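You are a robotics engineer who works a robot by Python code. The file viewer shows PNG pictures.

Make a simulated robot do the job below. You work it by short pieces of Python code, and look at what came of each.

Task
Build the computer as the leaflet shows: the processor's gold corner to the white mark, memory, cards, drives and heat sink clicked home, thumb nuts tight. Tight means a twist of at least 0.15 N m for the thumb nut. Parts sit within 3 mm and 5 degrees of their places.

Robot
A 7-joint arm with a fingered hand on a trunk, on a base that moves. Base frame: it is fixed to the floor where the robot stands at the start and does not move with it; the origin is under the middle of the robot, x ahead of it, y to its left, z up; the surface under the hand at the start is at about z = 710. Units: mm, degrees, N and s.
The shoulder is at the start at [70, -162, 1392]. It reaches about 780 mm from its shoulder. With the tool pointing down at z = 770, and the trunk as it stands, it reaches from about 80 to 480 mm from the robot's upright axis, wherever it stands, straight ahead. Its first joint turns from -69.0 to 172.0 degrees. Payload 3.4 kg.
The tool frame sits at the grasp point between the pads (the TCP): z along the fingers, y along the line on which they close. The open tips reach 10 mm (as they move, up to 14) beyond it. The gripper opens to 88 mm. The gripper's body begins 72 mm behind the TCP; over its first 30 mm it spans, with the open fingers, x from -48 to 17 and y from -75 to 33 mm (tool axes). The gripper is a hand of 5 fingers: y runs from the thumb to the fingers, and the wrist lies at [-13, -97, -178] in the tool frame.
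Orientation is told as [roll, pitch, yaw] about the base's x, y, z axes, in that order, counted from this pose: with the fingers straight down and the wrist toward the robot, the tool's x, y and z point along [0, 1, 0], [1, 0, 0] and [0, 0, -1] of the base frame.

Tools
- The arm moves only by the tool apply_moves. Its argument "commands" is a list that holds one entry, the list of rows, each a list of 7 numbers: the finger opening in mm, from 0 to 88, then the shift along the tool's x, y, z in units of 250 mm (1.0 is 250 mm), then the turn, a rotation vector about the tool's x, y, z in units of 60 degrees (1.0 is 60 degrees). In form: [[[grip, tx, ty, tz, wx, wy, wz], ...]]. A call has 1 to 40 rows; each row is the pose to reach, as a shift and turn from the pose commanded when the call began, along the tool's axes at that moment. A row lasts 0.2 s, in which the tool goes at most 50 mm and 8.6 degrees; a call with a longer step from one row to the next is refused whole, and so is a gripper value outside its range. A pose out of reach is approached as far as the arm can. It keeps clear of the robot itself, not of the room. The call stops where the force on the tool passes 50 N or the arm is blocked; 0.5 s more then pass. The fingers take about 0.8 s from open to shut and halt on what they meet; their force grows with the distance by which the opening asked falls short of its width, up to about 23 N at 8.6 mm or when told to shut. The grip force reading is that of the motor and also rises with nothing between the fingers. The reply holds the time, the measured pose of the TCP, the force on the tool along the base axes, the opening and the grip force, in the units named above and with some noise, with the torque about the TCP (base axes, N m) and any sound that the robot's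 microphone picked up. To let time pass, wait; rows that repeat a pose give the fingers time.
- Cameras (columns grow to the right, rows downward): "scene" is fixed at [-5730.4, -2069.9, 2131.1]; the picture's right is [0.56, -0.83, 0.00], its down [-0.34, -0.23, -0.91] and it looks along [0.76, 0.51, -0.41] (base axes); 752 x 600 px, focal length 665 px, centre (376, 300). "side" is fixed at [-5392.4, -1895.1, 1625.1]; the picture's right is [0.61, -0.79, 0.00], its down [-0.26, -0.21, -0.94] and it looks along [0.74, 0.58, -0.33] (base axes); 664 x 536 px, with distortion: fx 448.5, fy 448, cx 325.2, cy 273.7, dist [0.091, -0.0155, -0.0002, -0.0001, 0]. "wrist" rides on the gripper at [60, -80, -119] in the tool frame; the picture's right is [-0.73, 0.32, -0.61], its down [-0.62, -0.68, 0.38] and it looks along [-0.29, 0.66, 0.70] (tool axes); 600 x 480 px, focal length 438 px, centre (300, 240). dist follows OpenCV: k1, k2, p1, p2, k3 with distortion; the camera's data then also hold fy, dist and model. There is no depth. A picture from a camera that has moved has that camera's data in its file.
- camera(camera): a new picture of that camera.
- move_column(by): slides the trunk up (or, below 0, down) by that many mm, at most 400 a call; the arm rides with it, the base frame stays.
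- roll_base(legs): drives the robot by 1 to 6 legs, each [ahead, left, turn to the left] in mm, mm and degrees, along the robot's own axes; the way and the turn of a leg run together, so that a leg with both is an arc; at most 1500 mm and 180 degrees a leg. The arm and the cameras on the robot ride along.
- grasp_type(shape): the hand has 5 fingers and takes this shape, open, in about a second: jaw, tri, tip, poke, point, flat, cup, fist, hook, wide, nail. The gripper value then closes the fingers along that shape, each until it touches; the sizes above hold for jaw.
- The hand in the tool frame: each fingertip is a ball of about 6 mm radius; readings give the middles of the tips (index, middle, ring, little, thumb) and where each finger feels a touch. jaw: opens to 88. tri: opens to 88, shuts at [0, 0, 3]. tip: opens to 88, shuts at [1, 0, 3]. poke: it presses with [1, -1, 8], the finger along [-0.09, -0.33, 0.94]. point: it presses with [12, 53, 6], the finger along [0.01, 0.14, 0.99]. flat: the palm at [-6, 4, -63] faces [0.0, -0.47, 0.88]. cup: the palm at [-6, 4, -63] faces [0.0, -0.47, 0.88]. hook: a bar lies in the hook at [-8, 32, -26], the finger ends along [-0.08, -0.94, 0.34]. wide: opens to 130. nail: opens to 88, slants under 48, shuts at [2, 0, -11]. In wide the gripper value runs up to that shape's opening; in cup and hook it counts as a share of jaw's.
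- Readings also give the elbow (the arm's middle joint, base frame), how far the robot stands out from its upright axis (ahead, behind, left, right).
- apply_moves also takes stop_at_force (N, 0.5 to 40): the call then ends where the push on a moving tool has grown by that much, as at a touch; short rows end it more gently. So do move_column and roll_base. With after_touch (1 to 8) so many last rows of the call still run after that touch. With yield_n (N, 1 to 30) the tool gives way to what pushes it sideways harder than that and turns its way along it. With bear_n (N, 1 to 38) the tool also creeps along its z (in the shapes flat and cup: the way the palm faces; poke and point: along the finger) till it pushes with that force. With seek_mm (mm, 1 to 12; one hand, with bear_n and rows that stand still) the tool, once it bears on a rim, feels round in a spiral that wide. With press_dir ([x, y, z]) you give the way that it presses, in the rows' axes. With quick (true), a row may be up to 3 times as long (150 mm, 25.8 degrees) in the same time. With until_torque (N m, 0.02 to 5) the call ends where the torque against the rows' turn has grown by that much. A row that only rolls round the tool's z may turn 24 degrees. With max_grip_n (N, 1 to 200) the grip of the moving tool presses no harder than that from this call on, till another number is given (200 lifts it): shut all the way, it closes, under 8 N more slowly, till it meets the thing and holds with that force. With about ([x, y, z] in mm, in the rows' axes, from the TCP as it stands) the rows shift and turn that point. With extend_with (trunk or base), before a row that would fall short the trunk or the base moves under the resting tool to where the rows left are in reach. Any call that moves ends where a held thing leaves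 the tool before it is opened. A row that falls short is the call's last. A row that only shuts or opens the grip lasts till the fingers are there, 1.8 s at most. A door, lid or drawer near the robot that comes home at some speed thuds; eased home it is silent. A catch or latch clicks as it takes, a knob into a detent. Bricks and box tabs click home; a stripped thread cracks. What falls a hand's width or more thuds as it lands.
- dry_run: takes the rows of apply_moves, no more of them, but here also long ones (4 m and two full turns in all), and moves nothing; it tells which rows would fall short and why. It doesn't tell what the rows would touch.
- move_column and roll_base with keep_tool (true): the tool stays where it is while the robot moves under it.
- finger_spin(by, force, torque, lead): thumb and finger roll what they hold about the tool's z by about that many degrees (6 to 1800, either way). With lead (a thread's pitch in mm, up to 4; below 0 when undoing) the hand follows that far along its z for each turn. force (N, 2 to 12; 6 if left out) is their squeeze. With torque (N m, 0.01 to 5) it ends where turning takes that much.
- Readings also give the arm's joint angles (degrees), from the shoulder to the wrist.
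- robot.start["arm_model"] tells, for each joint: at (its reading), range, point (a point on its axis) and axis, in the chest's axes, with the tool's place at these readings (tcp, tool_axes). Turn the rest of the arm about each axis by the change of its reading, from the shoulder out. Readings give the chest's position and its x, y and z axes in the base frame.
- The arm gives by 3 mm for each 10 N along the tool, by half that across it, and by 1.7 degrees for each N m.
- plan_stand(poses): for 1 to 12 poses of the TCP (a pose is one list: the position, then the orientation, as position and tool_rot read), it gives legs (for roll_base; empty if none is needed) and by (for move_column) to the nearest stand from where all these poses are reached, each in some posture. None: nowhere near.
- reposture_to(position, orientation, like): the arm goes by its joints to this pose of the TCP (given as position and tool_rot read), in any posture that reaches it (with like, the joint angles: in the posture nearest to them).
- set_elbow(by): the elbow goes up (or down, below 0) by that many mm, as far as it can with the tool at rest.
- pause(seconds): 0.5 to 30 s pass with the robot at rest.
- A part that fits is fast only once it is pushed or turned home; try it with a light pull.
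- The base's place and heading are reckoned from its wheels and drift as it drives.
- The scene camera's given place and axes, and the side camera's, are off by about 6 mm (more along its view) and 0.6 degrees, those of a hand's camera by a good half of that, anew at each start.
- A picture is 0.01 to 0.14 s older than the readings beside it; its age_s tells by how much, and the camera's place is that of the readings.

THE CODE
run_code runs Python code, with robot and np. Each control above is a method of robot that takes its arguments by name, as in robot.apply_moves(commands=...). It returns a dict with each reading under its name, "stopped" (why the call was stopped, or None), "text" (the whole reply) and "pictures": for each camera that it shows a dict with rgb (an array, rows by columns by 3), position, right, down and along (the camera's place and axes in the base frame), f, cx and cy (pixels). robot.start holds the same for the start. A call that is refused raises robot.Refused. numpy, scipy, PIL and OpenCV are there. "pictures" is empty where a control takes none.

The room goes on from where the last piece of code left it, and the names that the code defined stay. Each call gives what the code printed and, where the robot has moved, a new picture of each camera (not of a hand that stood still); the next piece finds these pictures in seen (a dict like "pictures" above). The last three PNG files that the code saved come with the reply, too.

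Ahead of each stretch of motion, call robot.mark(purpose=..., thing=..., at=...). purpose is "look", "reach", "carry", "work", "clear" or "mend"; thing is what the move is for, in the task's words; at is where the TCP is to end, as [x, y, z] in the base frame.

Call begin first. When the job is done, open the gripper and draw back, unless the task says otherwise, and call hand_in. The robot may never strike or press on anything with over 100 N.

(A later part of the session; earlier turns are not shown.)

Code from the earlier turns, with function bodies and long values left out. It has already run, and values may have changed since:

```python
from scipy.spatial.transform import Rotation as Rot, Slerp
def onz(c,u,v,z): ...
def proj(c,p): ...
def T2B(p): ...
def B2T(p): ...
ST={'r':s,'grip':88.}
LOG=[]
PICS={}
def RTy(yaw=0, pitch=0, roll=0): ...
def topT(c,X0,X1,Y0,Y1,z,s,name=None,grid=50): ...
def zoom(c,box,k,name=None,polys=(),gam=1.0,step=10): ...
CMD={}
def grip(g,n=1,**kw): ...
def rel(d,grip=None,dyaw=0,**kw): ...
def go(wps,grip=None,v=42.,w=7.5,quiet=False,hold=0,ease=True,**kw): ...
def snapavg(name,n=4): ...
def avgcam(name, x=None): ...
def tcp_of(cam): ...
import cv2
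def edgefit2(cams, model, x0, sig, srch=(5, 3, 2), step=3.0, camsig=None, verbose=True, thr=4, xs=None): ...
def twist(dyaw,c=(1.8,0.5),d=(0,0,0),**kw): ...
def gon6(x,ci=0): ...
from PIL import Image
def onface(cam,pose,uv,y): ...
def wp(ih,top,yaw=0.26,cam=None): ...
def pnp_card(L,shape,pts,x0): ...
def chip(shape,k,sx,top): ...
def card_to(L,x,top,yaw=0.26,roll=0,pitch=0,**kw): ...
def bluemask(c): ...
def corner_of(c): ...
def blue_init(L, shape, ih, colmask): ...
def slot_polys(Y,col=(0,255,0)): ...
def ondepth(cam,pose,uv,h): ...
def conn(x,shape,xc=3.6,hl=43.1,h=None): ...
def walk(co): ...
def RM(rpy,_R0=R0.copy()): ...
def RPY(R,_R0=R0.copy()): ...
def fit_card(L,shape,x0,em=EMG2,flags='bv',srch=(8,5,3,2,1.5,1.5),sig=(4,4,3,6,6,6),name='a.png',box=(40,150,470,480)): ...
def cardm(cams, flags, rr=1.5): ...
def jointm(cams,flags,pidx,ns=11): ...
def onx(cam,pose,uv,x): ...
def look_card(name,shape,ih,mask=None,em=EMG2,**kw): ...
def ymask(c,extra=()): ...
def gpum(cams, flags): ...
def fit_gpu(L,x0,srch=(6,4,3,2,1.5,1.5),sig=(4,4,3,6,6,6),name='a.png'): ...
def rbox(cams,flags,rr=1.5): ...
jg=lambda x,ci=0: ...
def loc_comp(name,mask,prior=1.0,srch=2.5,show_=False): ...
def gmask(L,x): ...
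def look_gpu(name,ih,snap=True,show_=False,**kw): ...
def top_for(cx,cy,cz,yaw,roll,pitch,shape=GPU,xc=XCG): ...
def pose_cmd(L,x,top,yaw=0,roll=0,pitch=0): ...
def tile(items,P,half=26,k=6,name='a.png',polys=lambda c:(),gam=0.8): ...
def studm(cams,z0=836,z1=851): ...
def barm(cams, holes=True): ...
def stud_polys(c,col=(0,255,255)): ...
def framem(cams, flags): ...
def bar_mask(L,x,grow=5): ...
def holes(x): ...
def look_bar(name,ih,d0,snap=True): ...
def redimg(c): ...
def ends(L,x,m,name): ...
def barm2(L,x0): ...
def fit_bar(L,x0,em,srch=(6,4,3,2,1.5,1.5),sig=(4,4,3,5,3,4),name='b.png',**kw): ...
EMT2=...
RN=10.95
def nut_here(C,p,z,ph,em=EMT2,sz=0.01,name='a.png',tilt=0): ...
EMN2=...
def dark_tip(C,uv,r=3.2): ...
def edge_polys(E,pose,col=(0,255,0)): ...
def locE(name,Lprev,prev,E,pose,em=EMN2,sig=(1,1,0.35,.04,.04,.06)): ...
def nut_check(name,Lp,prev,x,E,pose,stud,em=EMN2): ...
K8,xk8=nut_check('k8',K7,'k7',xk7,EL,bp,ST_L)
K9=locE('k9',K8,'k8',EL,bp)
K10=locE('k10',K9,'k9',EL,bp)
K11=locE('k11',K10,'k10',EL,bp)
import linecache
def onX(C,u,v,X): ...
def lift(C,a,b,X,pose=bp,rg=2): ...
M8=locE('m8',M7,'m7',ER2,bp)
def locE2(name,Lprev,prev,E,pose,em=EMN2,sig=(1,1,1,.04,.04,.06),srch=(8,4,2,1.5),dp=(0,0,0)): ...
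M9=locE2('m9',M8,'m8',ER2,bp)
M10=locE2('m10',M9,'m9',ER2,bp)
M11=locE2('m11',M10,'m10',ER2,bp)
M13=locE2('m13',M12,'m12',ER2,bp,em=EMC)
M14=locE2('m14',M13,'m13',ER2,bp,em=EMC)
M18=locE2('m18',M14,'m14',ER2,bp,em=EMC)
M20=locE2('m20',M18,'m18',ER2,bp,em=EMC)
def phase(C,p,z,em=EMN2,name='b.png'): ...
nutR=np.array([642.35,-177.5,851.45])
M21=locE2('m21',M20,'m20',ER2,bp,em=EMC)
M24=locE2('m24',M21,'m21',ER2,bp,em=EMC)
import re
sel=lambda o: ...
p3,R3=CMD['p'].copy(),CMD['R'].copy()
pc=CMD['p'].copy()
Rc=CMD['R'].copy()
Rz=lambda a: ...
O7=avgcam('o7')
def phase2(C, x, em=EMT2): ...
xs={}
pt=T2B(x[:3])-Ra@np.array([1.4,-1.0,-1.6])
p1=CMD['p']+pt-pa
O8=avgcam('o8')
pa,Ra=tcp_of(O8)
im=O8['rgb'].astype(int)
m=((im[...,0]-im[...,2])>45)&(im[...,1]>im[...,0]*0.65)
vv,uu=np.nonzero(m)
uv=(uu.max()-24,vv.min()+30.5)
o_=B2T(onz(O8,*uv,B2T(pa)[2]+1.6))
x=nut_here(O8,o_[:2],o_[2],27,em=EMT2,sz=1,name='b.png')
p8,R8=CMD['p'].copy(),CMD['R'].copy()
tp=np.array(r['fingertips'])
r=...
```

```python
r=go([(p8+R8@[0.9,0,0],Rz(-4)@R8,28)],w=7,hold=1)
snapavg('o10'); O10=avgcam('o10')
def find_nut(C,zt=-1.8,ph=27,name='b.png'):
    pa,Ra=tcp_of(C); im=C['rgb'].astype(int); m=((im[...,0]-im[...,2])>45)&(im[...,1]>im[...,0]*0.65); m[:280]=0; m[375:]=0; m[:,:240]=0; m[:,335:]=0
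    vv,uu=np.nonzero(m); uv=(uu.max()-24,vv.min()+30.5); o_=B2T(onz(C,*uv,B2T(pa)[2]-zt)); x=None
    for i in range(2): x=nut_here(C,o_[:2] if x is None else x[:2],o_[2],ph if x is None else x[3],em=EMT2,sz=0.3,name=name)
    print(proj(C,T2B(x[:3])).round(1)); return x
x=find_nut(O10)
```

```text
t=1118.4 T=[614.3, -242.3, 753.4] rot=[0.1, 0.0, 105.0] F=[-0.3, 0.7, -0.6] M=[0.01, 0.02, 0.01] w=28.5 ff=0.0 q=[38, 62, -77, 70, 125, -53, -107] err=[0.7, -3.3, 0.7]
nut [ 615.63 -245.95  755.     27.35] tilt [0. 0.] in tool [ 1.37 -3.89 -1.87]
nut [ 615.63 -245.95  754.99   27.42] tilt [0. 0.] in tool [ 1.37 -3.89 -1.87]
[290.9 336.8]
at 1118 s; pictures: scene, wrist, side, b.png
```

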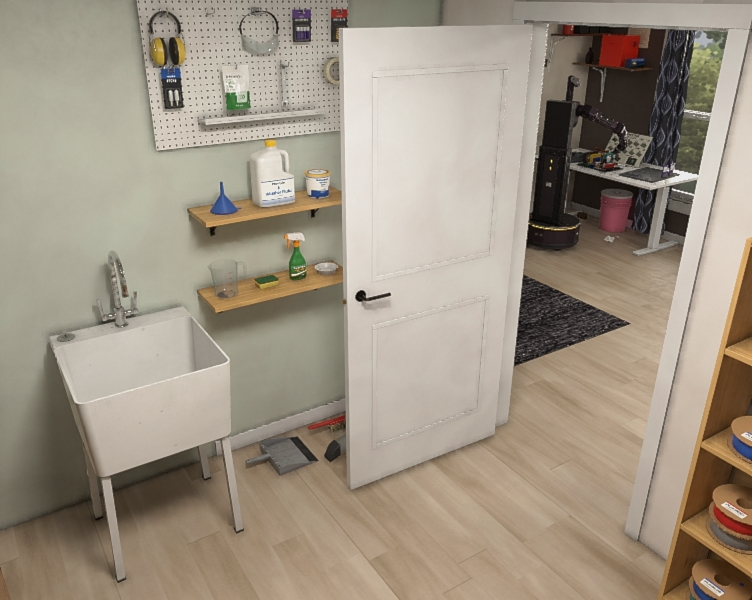

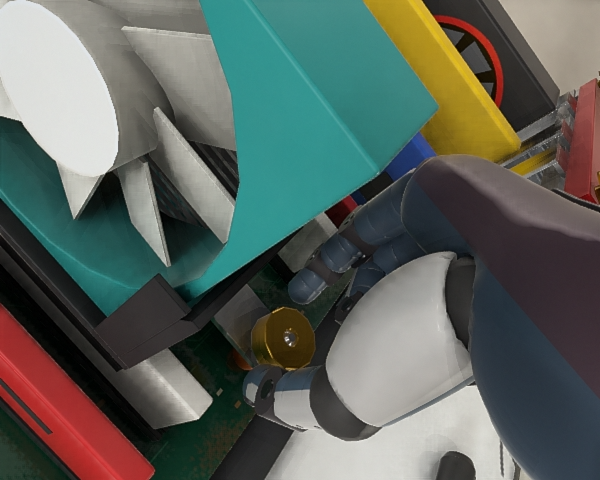

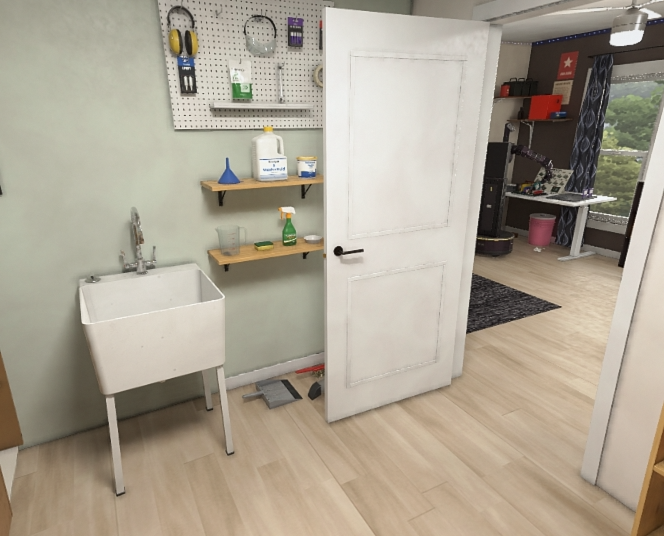

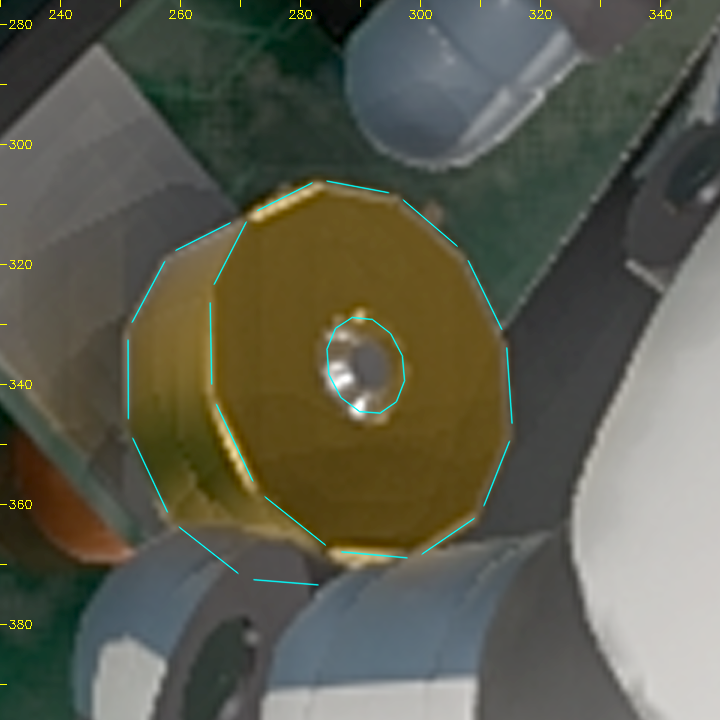

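```python
r=rel(B2T(CMD['R']@[0.0,-2.2,0.0]),grip=26,quiet=True)
r=grip(0,max_grip_n=20); print(np.array(r['fingertips'])[[0,4]].tolist())
sh=0.
for a in (-12,-6,-6):
    r=twist(a,c=(1.1,-1.2),d=B2T(CMD['R']@[sh,0,0]),w=6,ease=False); tp=np.array(r['fingertips']); print(tp[[0,4]].tolist())
    fx=(CMD['R'].T@np.array(r['wrist_force']))[0]; sh=float(np.clip(-0.25*fx,-1,1))
    if r['wrist_torque'][2]>=0.185 or tp[4][1]>-8 or r['stopped']: break
if tp[4][1]<-8: r=grip(31,max_grip_n=200)
```

```text
t=1120.2 T=[614.2, -245.3, 751.8] rot=[0.2, 0.1, 104.9] F=[-3.3, -0.5, 0.2] M=[-0.03, 0.01, -0.03] w=15.9 ff=19.9 q=[38, 62, -76, 69, 126, -53, -108]
   | mean force: [-0.95, 0.11, 0.2]
   | touch: [[0.3, 9.4, 2.5], -, -, -, [-0.2, -10.8, 2.0]]
[[0.8, 12.0, 2.4], [2.1, -13.8, 1.6]]
t=1121.0 T=[611.9, -245.0, 752.7] rot=[0.2, 0.2, 93.4] F=[-6.9, 0.6, 0.3] M=[-0.05, 0.07, 0.05] w=15.0 ff=19.7 q=[35, 65, -75, 74, 128, -44, -100] err=[-2.6, -3.7, 0.0]
   | touch: [[-1.0, 10.3, 3.3], -, -, -, [-0.9, -10.0, 1.7]]
[[0.8, 12.0, 2.4], [-0.3, -13.4, 2.5]]
t=1121.5 T=[611.6, -244.9, 752.5] rot=[-0.1, -0.1, 87.8] F=[-9.2, 0.0, 0.4] M=[0.02, -0.02, 0.04] w=14.9 ff=19.8 q=[33, 67, -75, 77, 128, -39, -95] err=[-4.0, -3.5, -0.2]
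   | touch: [[0.4, 9.1, 3.0], -, -, -, [-2.6, -8.6, 2.0]]
[[1.4, 12.0, 3.1], [-0.8, -13.1, 2.0]]
t=1122.1 T=[611.6, -244.6, 752.6] rot=[0.3, 0.3, 81.9] F=[-11.1, 1.9, -0.5] M=[0.05, 0.04, 0.09] w=14.9 ff=20.1 q=[32, 68, -76, 79, 128, -34, -90] err=[-5.1, -3.1, -0.1]
   | touch: [[0.7, 9.6, 3.3], -, -, -, [-3.1, -9.9, 1.4]]
[[1.7, 11.5, 2.8], [-2.0, -12.4, 2.2]]
t=1124.9 T=[605.1, -250.8, 749.1] rot=[0.7, 0.6, 82.1] F=[-9.4, -9.8, 0.4] M=[-0.04, 0.01, -0.04] w=22.9 ff=0.0 q=[32, 68, -76, 80, 128, -34, -90]
   | mean force: [-6.85, -0.92, -3.1]
   | touch: [[-1.5, 10.4, 2.3], -, -, -, [-0.4, -34.0, -13.3]]
at 1125 s; pictures: scene, wrist, side
```

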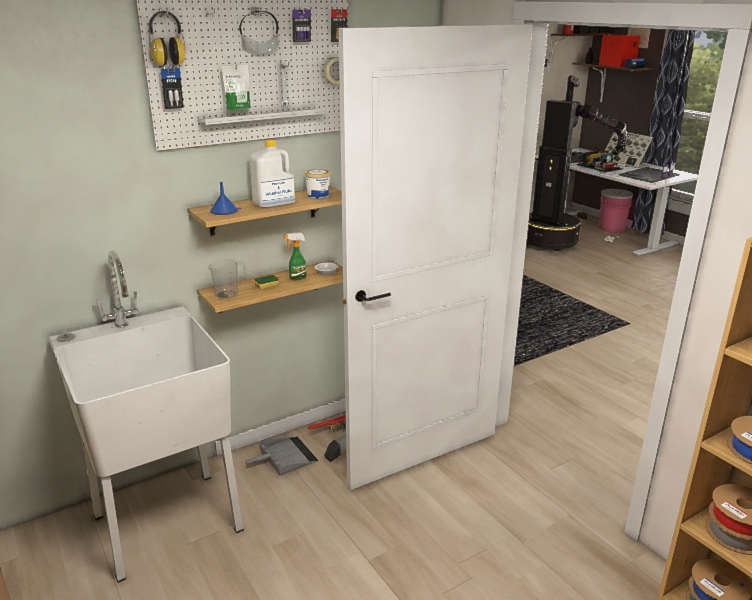

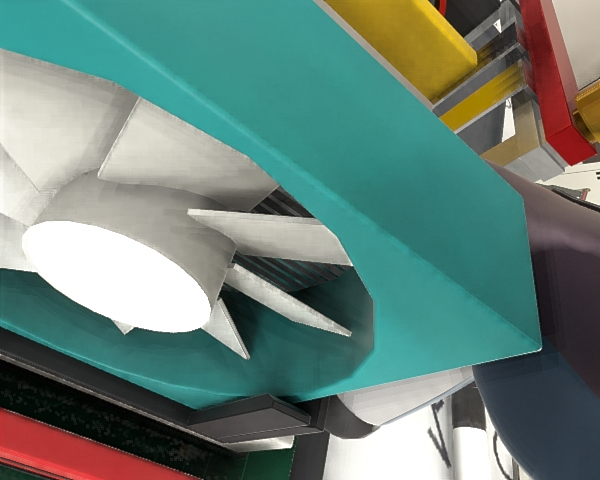

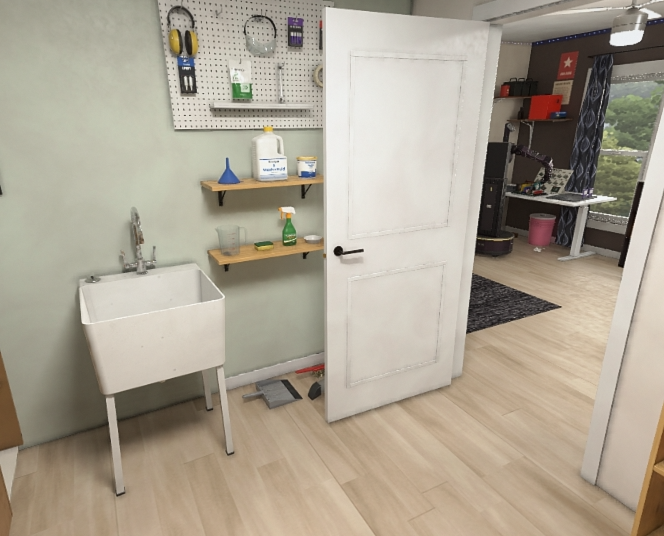

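```python
print(ST['r']['text']); print(B2T(CMD['p']))
print(np.round(LOG[-2]['fingertips'],1).tolist())
snapavg('o11'); zoom(PICS['o11'],(0,200,600,480),2,'a.png',gam=0.6,step=20);
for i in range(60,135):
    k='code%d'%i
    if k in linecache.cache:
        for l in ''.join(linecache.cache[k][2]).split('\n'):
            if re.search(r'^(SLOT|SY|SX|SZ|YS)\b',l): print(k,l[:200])
```

```text
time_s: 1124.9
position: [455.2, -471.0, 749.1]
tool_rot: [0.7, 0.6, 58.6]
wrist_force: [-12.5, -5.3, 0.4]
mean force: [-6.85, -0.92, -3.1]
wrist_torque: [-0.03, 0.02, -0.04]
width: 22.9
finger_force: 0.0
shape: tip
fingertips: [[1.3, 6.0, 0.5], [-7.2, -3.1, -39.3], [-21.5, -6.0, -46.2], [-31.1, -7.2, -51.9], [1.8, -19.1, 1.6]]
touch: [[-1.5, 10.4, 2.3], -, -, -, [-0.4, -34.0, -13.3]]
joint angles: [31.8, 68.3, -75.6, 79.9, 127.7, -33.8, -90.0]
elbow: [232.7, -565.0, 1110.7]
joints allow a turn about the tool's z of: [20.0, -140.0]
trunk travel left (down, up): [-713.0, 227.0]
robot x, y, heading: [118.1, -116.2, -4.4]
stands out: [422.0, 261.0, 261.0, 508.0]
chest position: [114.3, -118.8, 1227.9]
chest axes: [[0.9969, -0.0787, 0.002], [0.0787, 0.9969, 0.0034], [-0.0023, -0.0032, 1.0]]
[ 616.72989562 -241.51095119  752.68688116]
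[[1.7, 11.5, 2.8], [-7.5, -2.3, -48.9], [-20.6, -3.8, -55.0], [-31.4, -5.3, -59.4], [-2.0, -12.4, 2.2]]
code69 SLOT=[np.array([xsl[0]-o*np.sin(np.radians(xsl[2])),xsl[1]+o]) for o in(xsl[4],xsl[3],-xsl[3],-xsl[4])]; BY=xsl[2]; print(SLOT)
at 1126 s; pictures: a.png
```

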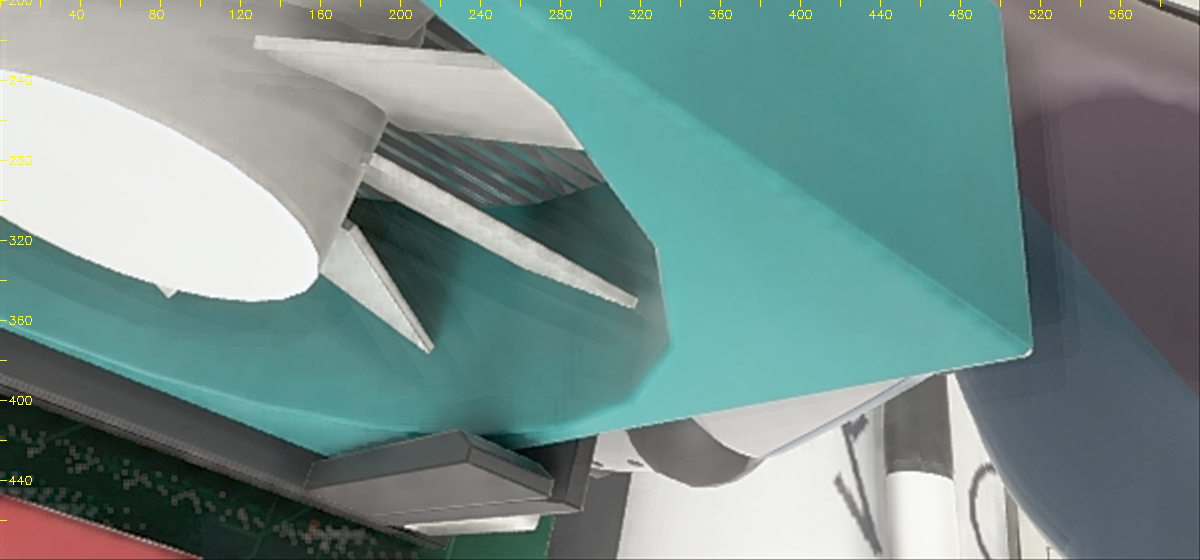

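```python
robot.mark(purpose='mend',thing='thumb nut',at=[float(v) for v in CMD['p']+[0,0,30]])
pc=CMD['p'].copy(); Rc=CMD['R'].copy()
r=go([(pc+T2B([-2,-1,3]),Rc,10),(pc+T2B([-2,-1,17]),Rc,10),(pc+T2B([0,-2,30]),Rz(22)@Rc,30)],v=6,w=7,hold=1)
snapavg('o12'); O12=avgcam('o12')
def find_nut2(C,z,p,ph=27,name='b.png',rad=45):
    u,v=proj(C,T2B([*p,z])).astype(int); im=C['rgb'].astype(int); m=((im[...,0]-im[...,2])>45)&(im[...,1]>im[...,0]*0.68)&(im[...,1]<im[...,0]*0.95); mm=np.zeros_like(m); mm[v-rad:v+rad,u-rad:u+rad]=1; m&=mm
    k=438/((T2B([*p,z])-C['position'])@C['along'])/2.78
    vv,uu=np.nonzero(cv2.morphologyEx(m.astype(np.uint8),cv2.MORPH_OPEN,np.ones((3,3),np.uint8))); uv=(uu.max()-24*k,vv.min()+30.5*k); o_=B2T(onz(C,*uv,z)); x=None
    for i in range(3): x=nut_here(C,o_[:2] if x is None else x[:2],z,ph if x is None else x[3],em=EMT2,sz=0.3,name=name)
    return x
x=find_nut2(O12,753.6,[615.5,-244.5])
```

```text
t=1128.2 T=[617.1, -247.3, 782.0] rot=[-0.3, 0.1, 103.2] F=[0.1, -0.6, 0.1] M=[-0.02, -0.03, 0.0] w=30.8 ff=0.0 q=[38, 67, -73, 76, 123, -53, -102] err=[0.4, -3.8, -0.7]
nut [ 616.09 -244.47  753.8    29.18] tilt [0. 0.] in tool [ 1.37  2.82 29.04]
nut [ 616.09 -244.47  753.79   30.21] tilt [0. 0.] in tool [ 1.38  2.82 29.04]
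nut [ 616.07 -244.5   753.79   30.68] tilt [0. 0.] in tool [ 1.4   2.8  29.05]
at 1128 s; pictures: scene, wrist, side, b.png
```

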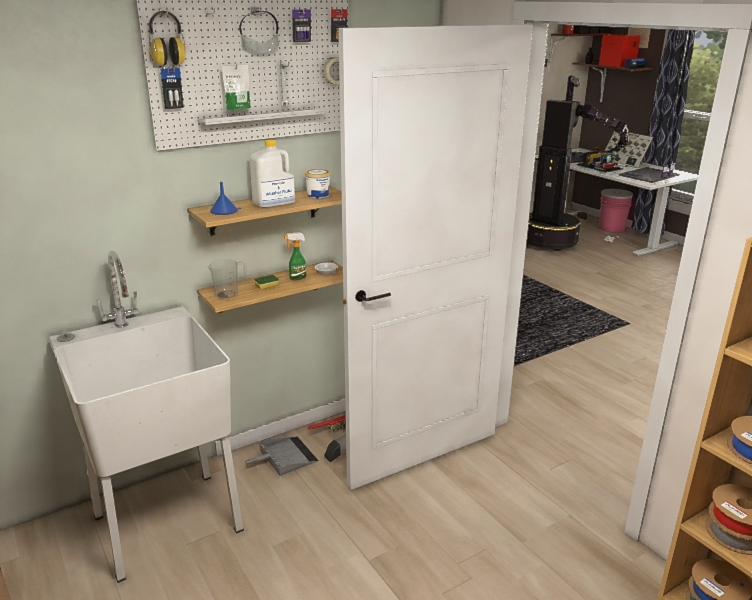

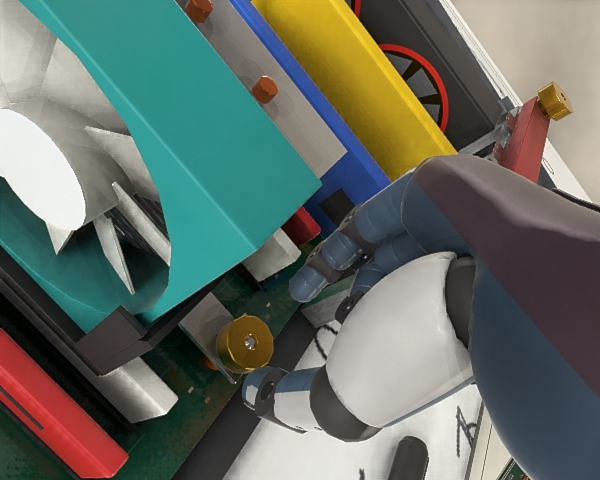

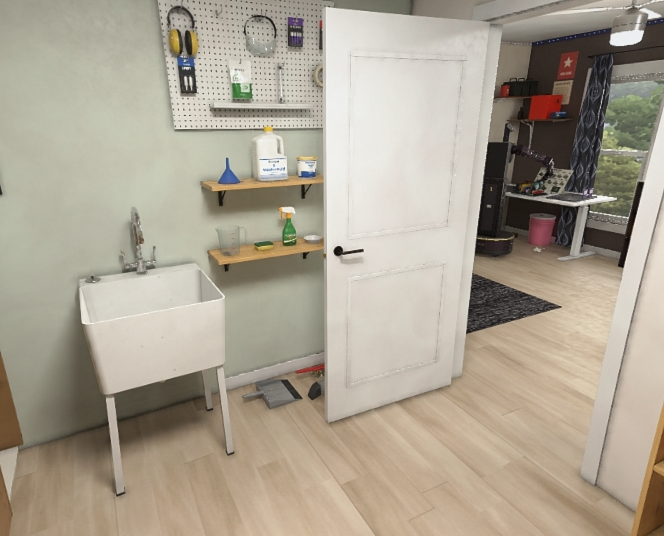

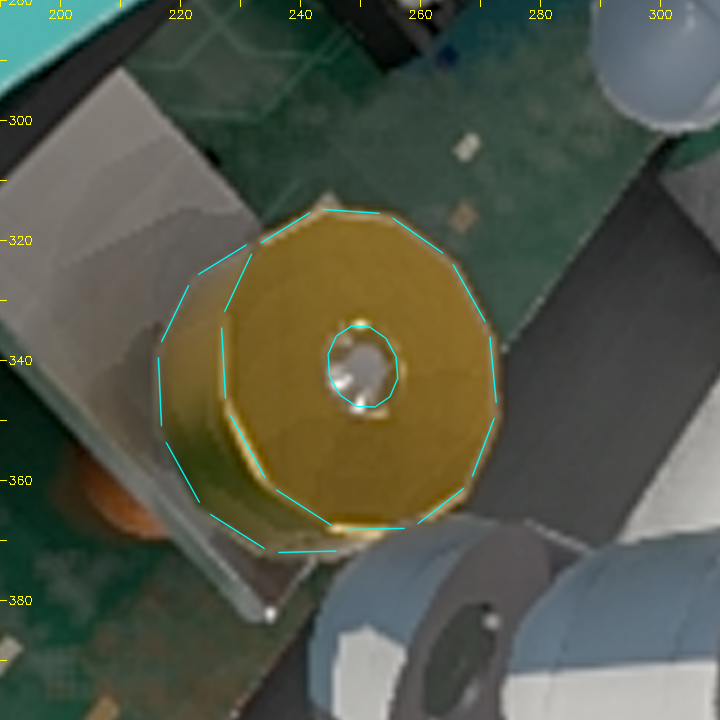

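```python
def phase3(C,x):
    # Fourier phase of the top outline on the side away from the camera
    s=20; im=topT(C,x[0]-14,x[0]+14,x[1]-14,x[1]+14,x[2],s,grid=0).astype(np.float32)
    d=x[:2]-B2T(C['position'])[:2]; a0=np.degrees(np.arctan2(d[1],d[0]))
    A=np.radians(a0+np.arange(-90,90,1.0)); rr=np.arange(9.3,12.6,0.05)
    col=((x[1]+14-(x[1]+rr[None]*np.sin(A)[:,None]))*s).astype(np.float32); row=((x[0]+14-(x[0]+rr[None]*np.cos(A)[:,None]))*s).astype(np.float32)
    pr=cv2.remap(im,col,row,cv2.INTER_CUBIC); g=pr[...,0]-pr[...,2]; g=cv2.GaussianBlur(g,(0,0),1.0)
    lo=g[:,-8:].mean(1,keepdims=True); hi=g[:,:8].mean(1,keepdims=True); rad=rr[0]+np.clip((g-lo)/(hi-lo),0,1).sum(1)*0.05
    M_=np.c_[np.ones(len(A)),np.cos(A),np.sin(A),np.cos(2*A),np.sin(2*A),np.cos(12*A),np.sin(12*A)]; w=np.ones(len(A))
    for i in range(5): c=np.linalg.lstsq(M_*w[:,None],rad*w,rcond=None)[0]; w=1/np.sqrt(1+((rad-M_@c)/0.08)**2)
    return round(np.degrees(np.arctan2(c[6],c[5]))/12%30,1),round(np.hypot(c[5],c[6]),3),im.astype(np.uint8)
ims=[]
import io,contextlib
for nm in ('o1','o2','o3','o5','o7','o8','o10','o12'):
    C=avgcam(nm)
    with contextlib.redirect_stdout(io.StringIO()): xx=find_nut2(C,753.6 if nm in('o1','o7','o12') else B2T(tcp_of(C)[0])[2]+1.9,[615.5,-244.5],name='c.png')
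    p_,a_,im=phase3(C,xx); print(nm,xx[3].round(1),p_,a_); ims.append(im)
Image.fromarray(np.hstack([ims[0],ims[6],ims[7]])).save('a.png')
```

```text
o1 16.3 26.7 0.399
o2 28.3 25.8 0.125
o3 28.4 26.0 0.101
o5 27.6 26.2 0.122
o7 24.6 28.5 0.146
o8 26.9 25.7 0.11
o10 27.5 26.0 0.101
o12 30.7 26.1 0.133
at 1128 s; pictures: c.png, a.png
```

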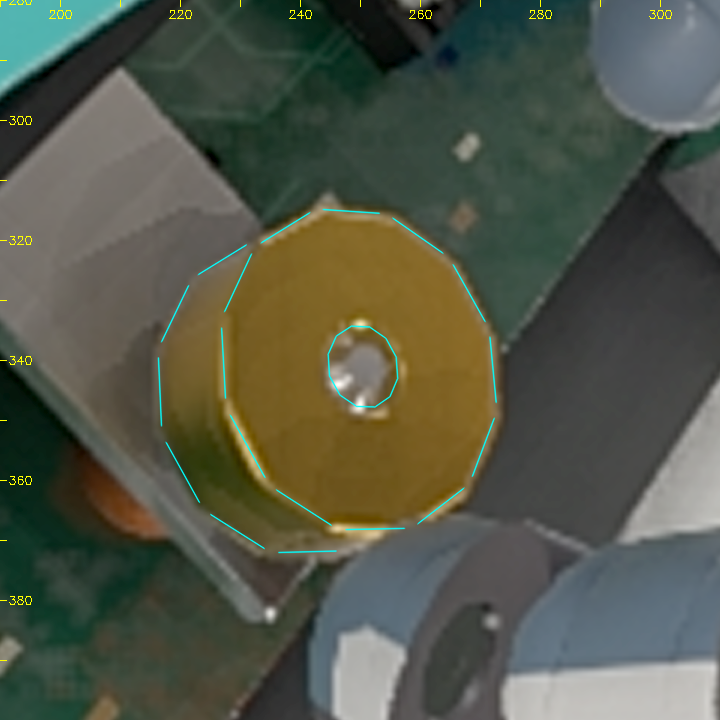

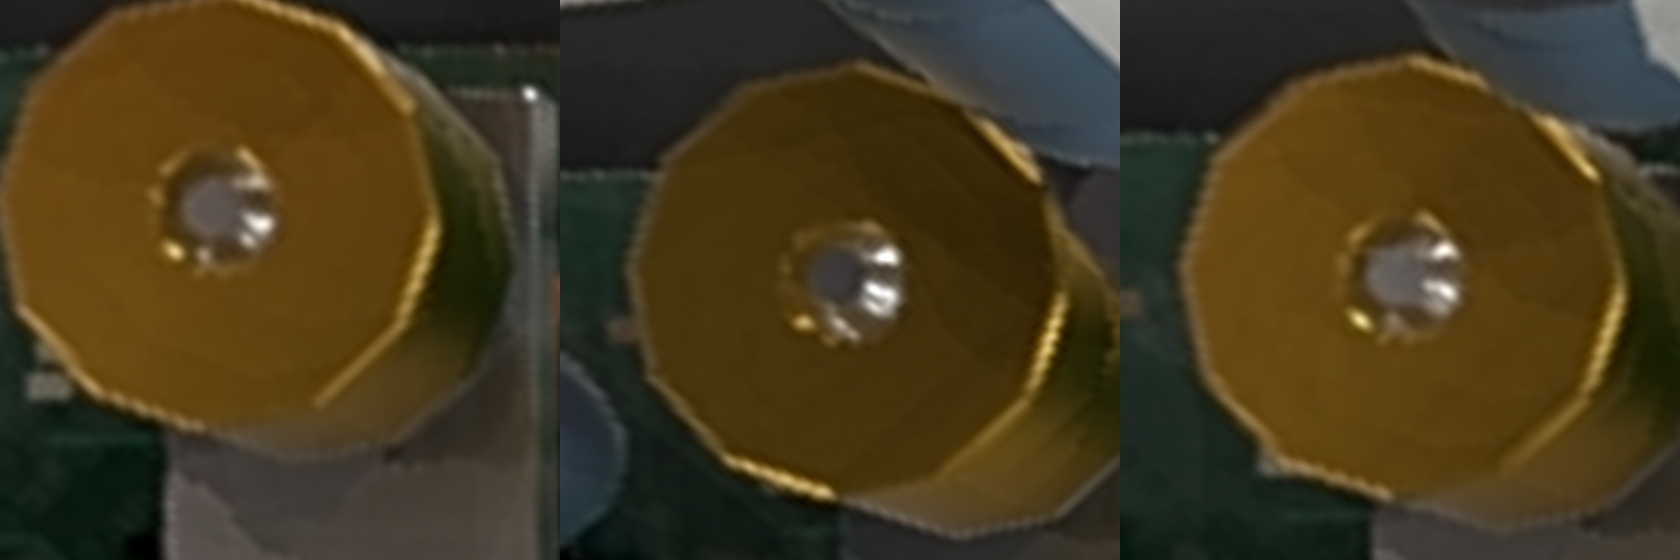

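```python
def ph_of(C,p,z,em=EMN2):
    with contextlib.redirect_stdout(io.StringIO()):
        x=None
        for i in range(2): x=nut_here(C,p if x is None else x[:2],z,15 if x is None else x[3],em=em,sz=0.3,name='c.png')
    return phase3(C,x)[:2]
for nm,C in (('m8',M8),('m9',M9),('m10',M10),('m11',M11),('m13',M13),('m14',M14),('m18',M18),('m20',M20),('m21',M21),('m24',M24)): print(nm,ph_of(C,nutR[:2],851.45))
for nm,C,p in (('k8',K8,[642.4,-41.1]),('k9',K9,[642.4,-41.7]),('k10',K10,[642.5,-43.2]),('k11',K11,[642.6,-44.2])): print(nm,ph_of(C,np.array(p),850.7))
for nm in ('n2k','n2l','n2m','n2n','n2o','n2p','n2q','n2r','n2s','n2t','n2u','n2v','n2w','n2x','n2y','n2A','tmp2','n2B','n2C','n2E','n2F'):
    C=avgcam(nm)
    try:
        with contextlib.redirect_stdout(io.StringIO()): xx=find_nut2(C,753.6,[615.3,-243.2],name='c.png')
        t=[e['time_s'] for e in LOG if 'position' in e and np.allclose(e['position'],PICS[nm]['tcp'])]
        print(nm,t[:1],xx[:2].round(1),phase3(C,xx)[:2])
    except Exception as e: print(nm,'-')
```

```text
m8 (np.float64(27.2), np.float64(0.089))
m9 (np.float64(12.9), np.float64(0.178))
m10 (np.float64(12.2), np.float64(0.129))
m11 (np.float64(12.0), np.float64(0.163))
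m13 (np.float64(3.7), np.float64(0.178))
m14 (np.float64(5.0), np.float64(0.115))
m18 (np.float64(28.4), np.float64(0.165))
m20 (np.float64(28.6), np.float64(0.144))
m21 (np.float64(28.8), np.float64(0.106))
m24 (np.float64(25.7), np.float64(0.126))
k8 (np.float64(29.9), np.float64(0.125))
k9 (np.float64(16.3), np.float64(0.125))
k10 (np.float64(17.5), np.float64(0.109))
k11 (np.float64(27.8), np.float64(0.111))
n2k -
n2l [563.8] [ 612.  -244.8] (np.float64(10.6), np.float64(0.143))
n2m [570.2] [ 612.2 -244. ] (np.float64(15.6), np.float64(0.114))
n2n -
n2o [585.7] [ 612.9 -244.2] (np.float64(27.7), np.float64(0.135))
n2p [592.1] [ 612.6 -245.7] (np.float64(26.1), np.float64(0.143))
n2q [630.3] [ 612.9 -244.5] (np.float64(1.6), np.float64(0.12))
n2r [632.8] [ 613.  -244.5] (np.float64(1.3), np.float64(0.126))
n2s [634.7] [ 612.7 -245.4] (np.float64(24.6), np.float64(0.09))
n2t [637.5] [ 612.1 -245.5] (np.float64(29.9), np.float64(0.106))
n2u [638.0] [ 613.2 -243.9] (np.float64(0.0), np.float64(0.111))
n2v [639.1] [ 613.  -244.4] (np.float64(5.3), np.float64(0.116))
n2w [641.8] [ 613.7 -244.8] (np.float64(7.3), np.float64(0.15))
n2x [642.8] [ 611.9 -245.6] (np.float64(8.2), np.float64(0.032))
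n2y [643.6] [ 613.5 -244.5] (np.float64(6.1), np.float64(0.102))
n2A [650.5] [ 613.2 -244.8] (np.float64(20.8), np.float64(0.133))
tmp2 [652.0] [ 613.  -243.9] (np.float64(20.8), np.float64(0.132))
n2B [665.7] [ 612.6 -245.4] (np.float64(28.4), np.float64(0.141))
n2C [669.2] [ 613.6 -244. ] (np.float64(27.7), np.float64(0.128))
n2E [675.9] [ 612.6 -244.2] (np.float64(25.8), np.float64(0.135))
n2F [683.2] [ 612.6 -244.3] (np.float64(23.0), np.float64(0.14))
at 1128 s; pictures: c.png
```

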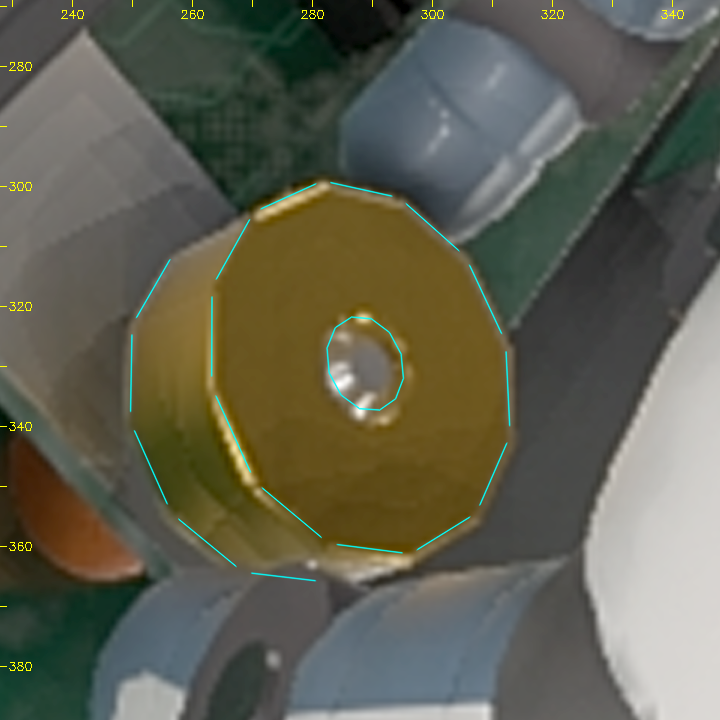

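```python
ims=[];pol=[]
for nm in ('tmp2','n2B','n2C','n2E','n2F','o2','o10','o12'):
    C=avgcam(nm)
    with contextlib.redirect_stdout(io.StringIO()): xx=find_nut2(C,753.6 if nm=='o12' else B2T(tcp_of(C)[0])[2]+1.9,[615.3,-243.8],name='c.png')
    s=20; im=topT(C,xx[0]-14,xx[0]+14,xx[1]-14,xx[1]+14,xx[2],s,grid=0)
    A=np.radians(np.arange(-150,240,0.25)); rr=np.arange(8.5,12.6,0.04)
    col=((14-rr[:,None]*np.sin(A)[None])*s).astype(np.float32); row=((14-rr[:,None]*np.cos(A)[None])*s).astype(np.float32)
    p=cv2.remap((255*(im/255.)**0.6).astype(np.uint8),col,row,cv2.INTER_CUBIC).copy()
    for a in np.arange(26-180,240,30): cv2.line(p,(int((a+150)*4),0),(int((a+150)*4),25),(255,0,0),1)
    cv2.putText(p,nm,(5,20),0,0.6,(255,255,255),2); pol.append(p); print(nm,phase3(C,xx)[:2])
Image.fromarray(np.vstack(pol)).save('a.png')
```

```text
tmp2 (np.float64(20.9), np.float64(0.129))
n2B (np.float64(28.5), np.float64(0.138))
n2C (np.float64(27.6), np.float64(0.124))
n2E (np.float64(25.9), np.float64(0.125))
n2F (np.float64(23.1), np.float64(0.135))
o2 (np.float64(25.8), np.float64(0.125))
o10 (np.float64(26.0), np.float64(0.1))
o12 (np.float64(26.1), np.float64(0.133))
at 1128 s; pictures: c.png, a.png
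```

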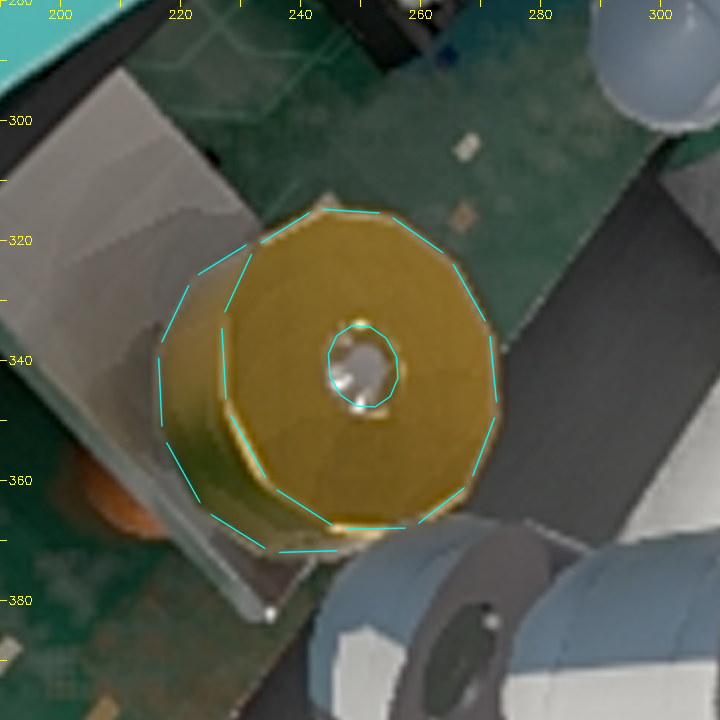

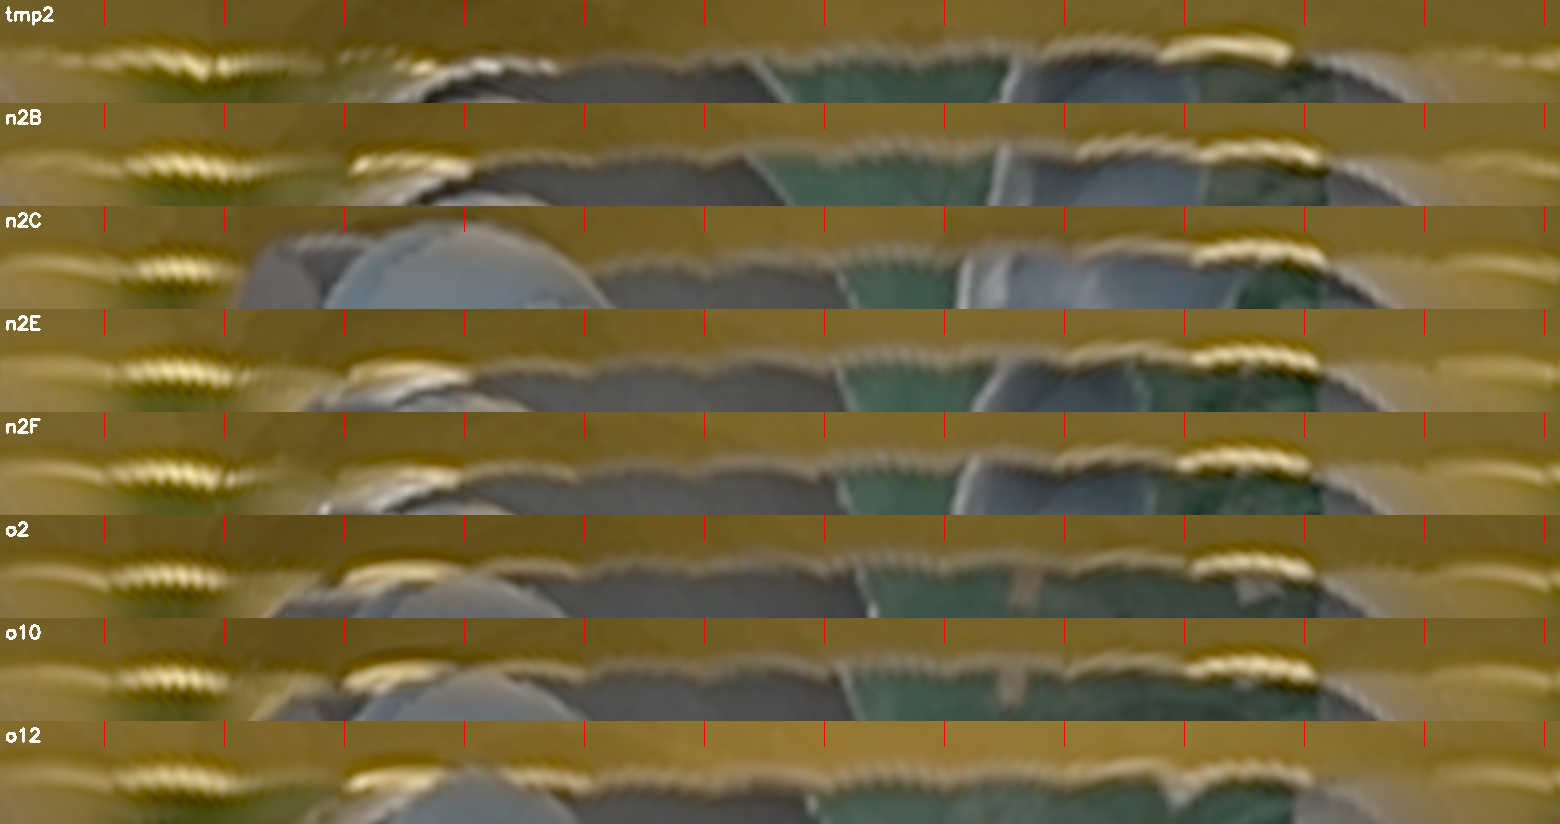

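```python
x=find_nut2(O12,753.6,[615.5,-244.5],name='c.png')
pa,Ra=tcp_of(O12); R_=RTy(101.5); pt=T2B(x[:3])-R_@np.array([1.25,-1.0,-1.5]); p1=CMD['p']+pt-pa+T2B([0,-1.0,0]); R1=R_@Ra.T@CMD['R']
robot.mark(purpose='work',thing='thumb nut',at=[float(v) for v in p1])
r=go([(p1+[0,0,14],R1,31),(p1,R1,30)],v=7,hold=1,stop_at_force=3)
snapavg('o13'); O13=avgcam('o13'); x=find_nut(O13,zt=-1.5)
pa,Ra=tcp_of(O13); x=nut_here(O13,x[:2],x[2],27,em=EMT2,sz=3,name='c.png')
for nm,C,p in (('k10',K10,[642.5,-43.2,850.7]),('m21',M21,[642.3,-177.4,851.5])): xx=nut_here(C,np.array(p[:2]),p[2],17 if nm=='k10' else 28,em=EMT2,sz=3,name='c.png'); print(nm,proj(C,T2B(xx[:3])).round(1))
```

```text
nut [ 616.09 -244.47  753.8    29.18] tilt [0. 0.] in tool [ 1.37  2.82 29.04]
nut [ 616.09 -244.47  753.79   30.21] tilt [0. 0.] in tool [ 1.38  2.82 29.04]
nut [ 616.07 -244.5   753.79   30.68] tilt [0. 0.] in tool [ 1.4   2.8  29.05]
t=1130.0 T=[617.1, -244.9, 751.2] rot=[0.0, 0.0, 101.6] F=[-0.2, -0.1, 0.2] M=[-0.0, -0.02, 0.0] w=29.7 ff=0.1 q=[35, 62, -72, 70, 124, -52, -105] err=[1.2, -4.0, -0.9]
nut [ 616.54 -244.18  753.15   29.26] tilt [0. 0.] in tool [ 1.91  0.55 -1.57]
nut [ 616.6  -244.05  753.19   29.05] tilt [0. 0.] in tool [ 1.82  0.66 -1.62]
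[293.9 325.4]
nut [ 616.21 -245.29  754.88   28.79] tilt [0. 0.] in tool [ 2.46 -0.46 -3.31]
nut [641.72 -43.24 851.54  16.99] tilt [0. 0.] in tool [ 1.4  -1.69 -1.86]
k10 [293.  331.5]
nut [ 642.33 -177.43  851.41   28.92] tilt [0. 0.] in tool [ 1.38 -1.25 -0.79]
m21 [291.6 331.2]
at 1130 s; pictures: scene, wrist, side, b.png, c.png
```

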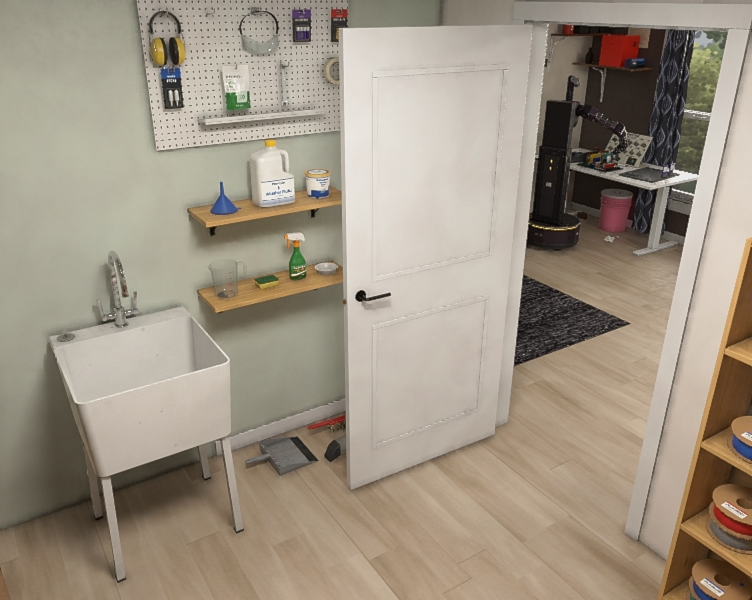

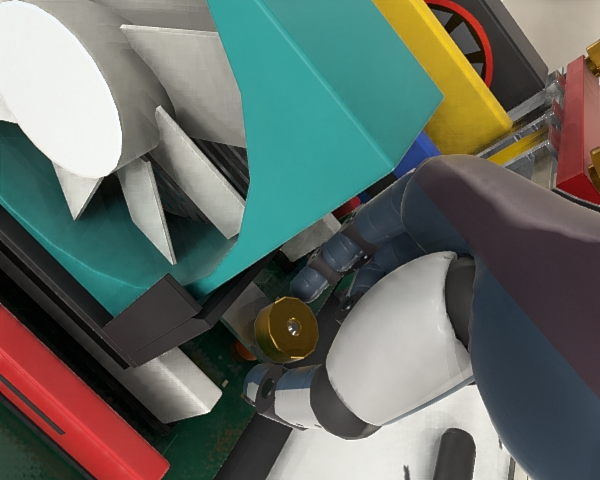

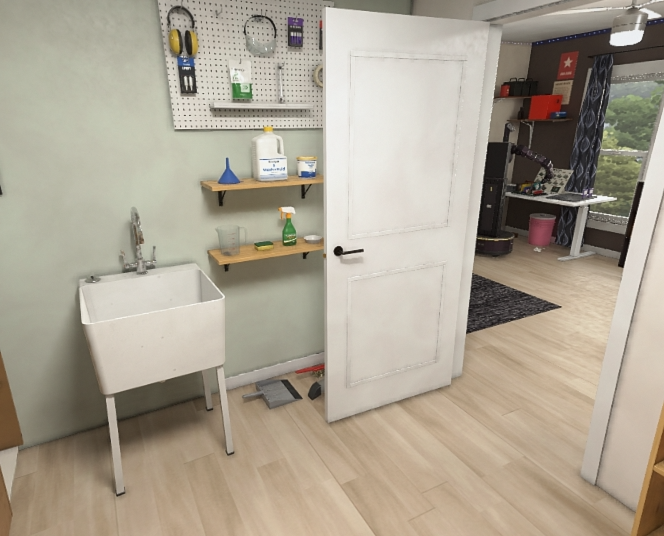

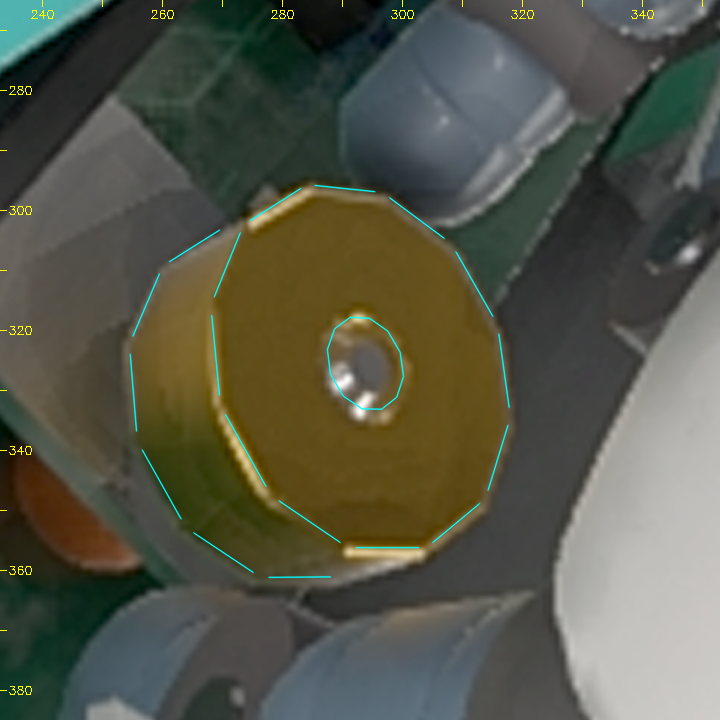

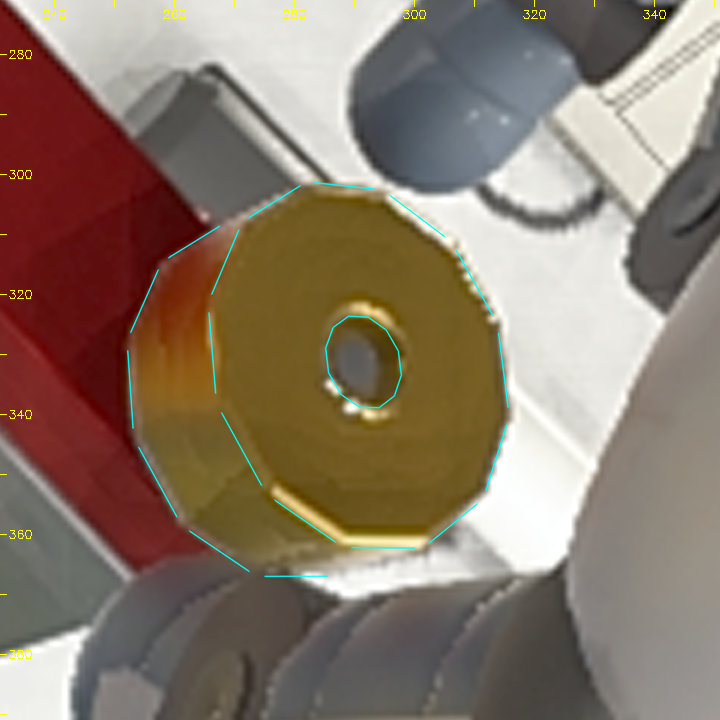

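```python
r=rel(B2T(CMD['R']@[0.9,1.2,-0.2]),grip=26,hold=1)
snapavg('o14'); O14=avgcam('o14'); x=find_nut(O14,zt=-1.9)
x=nut_here(O14,x[:2],x[2],27,em=EMT2,sz=3,name='c.png')
```

```text
t=1130.8 T=[615.2, -244.9, 753.3] rot=[0.0, 0.0, 101.6] F=[-0.5, 0.2, 0.5] M=[-0.02, 0.04, 0.02] w=24.6 ff=0.1 q=[35, 63, -72, 70, 124, -52, -104] err=[0.5, -5.1, 1.0]
nut [ 615.06 -244.56  755.37   27.9 ] tilt [0. 0.] in tool [ 1.13 -0.03 -2.  ]
nut [ 615.07 -244.52  755.35   28.19] tilt [0. 0.] in tool [ 1.11 -0.   -1.98]
[295.4 327.9]
nut [ 614.94 -244.84  755.75   28.15] tilt [0. 0.] in tool [ 1.31 -0.29 -2.38]
at 1131 s; pictures: scene, wrist, side, b.png, c.png
```

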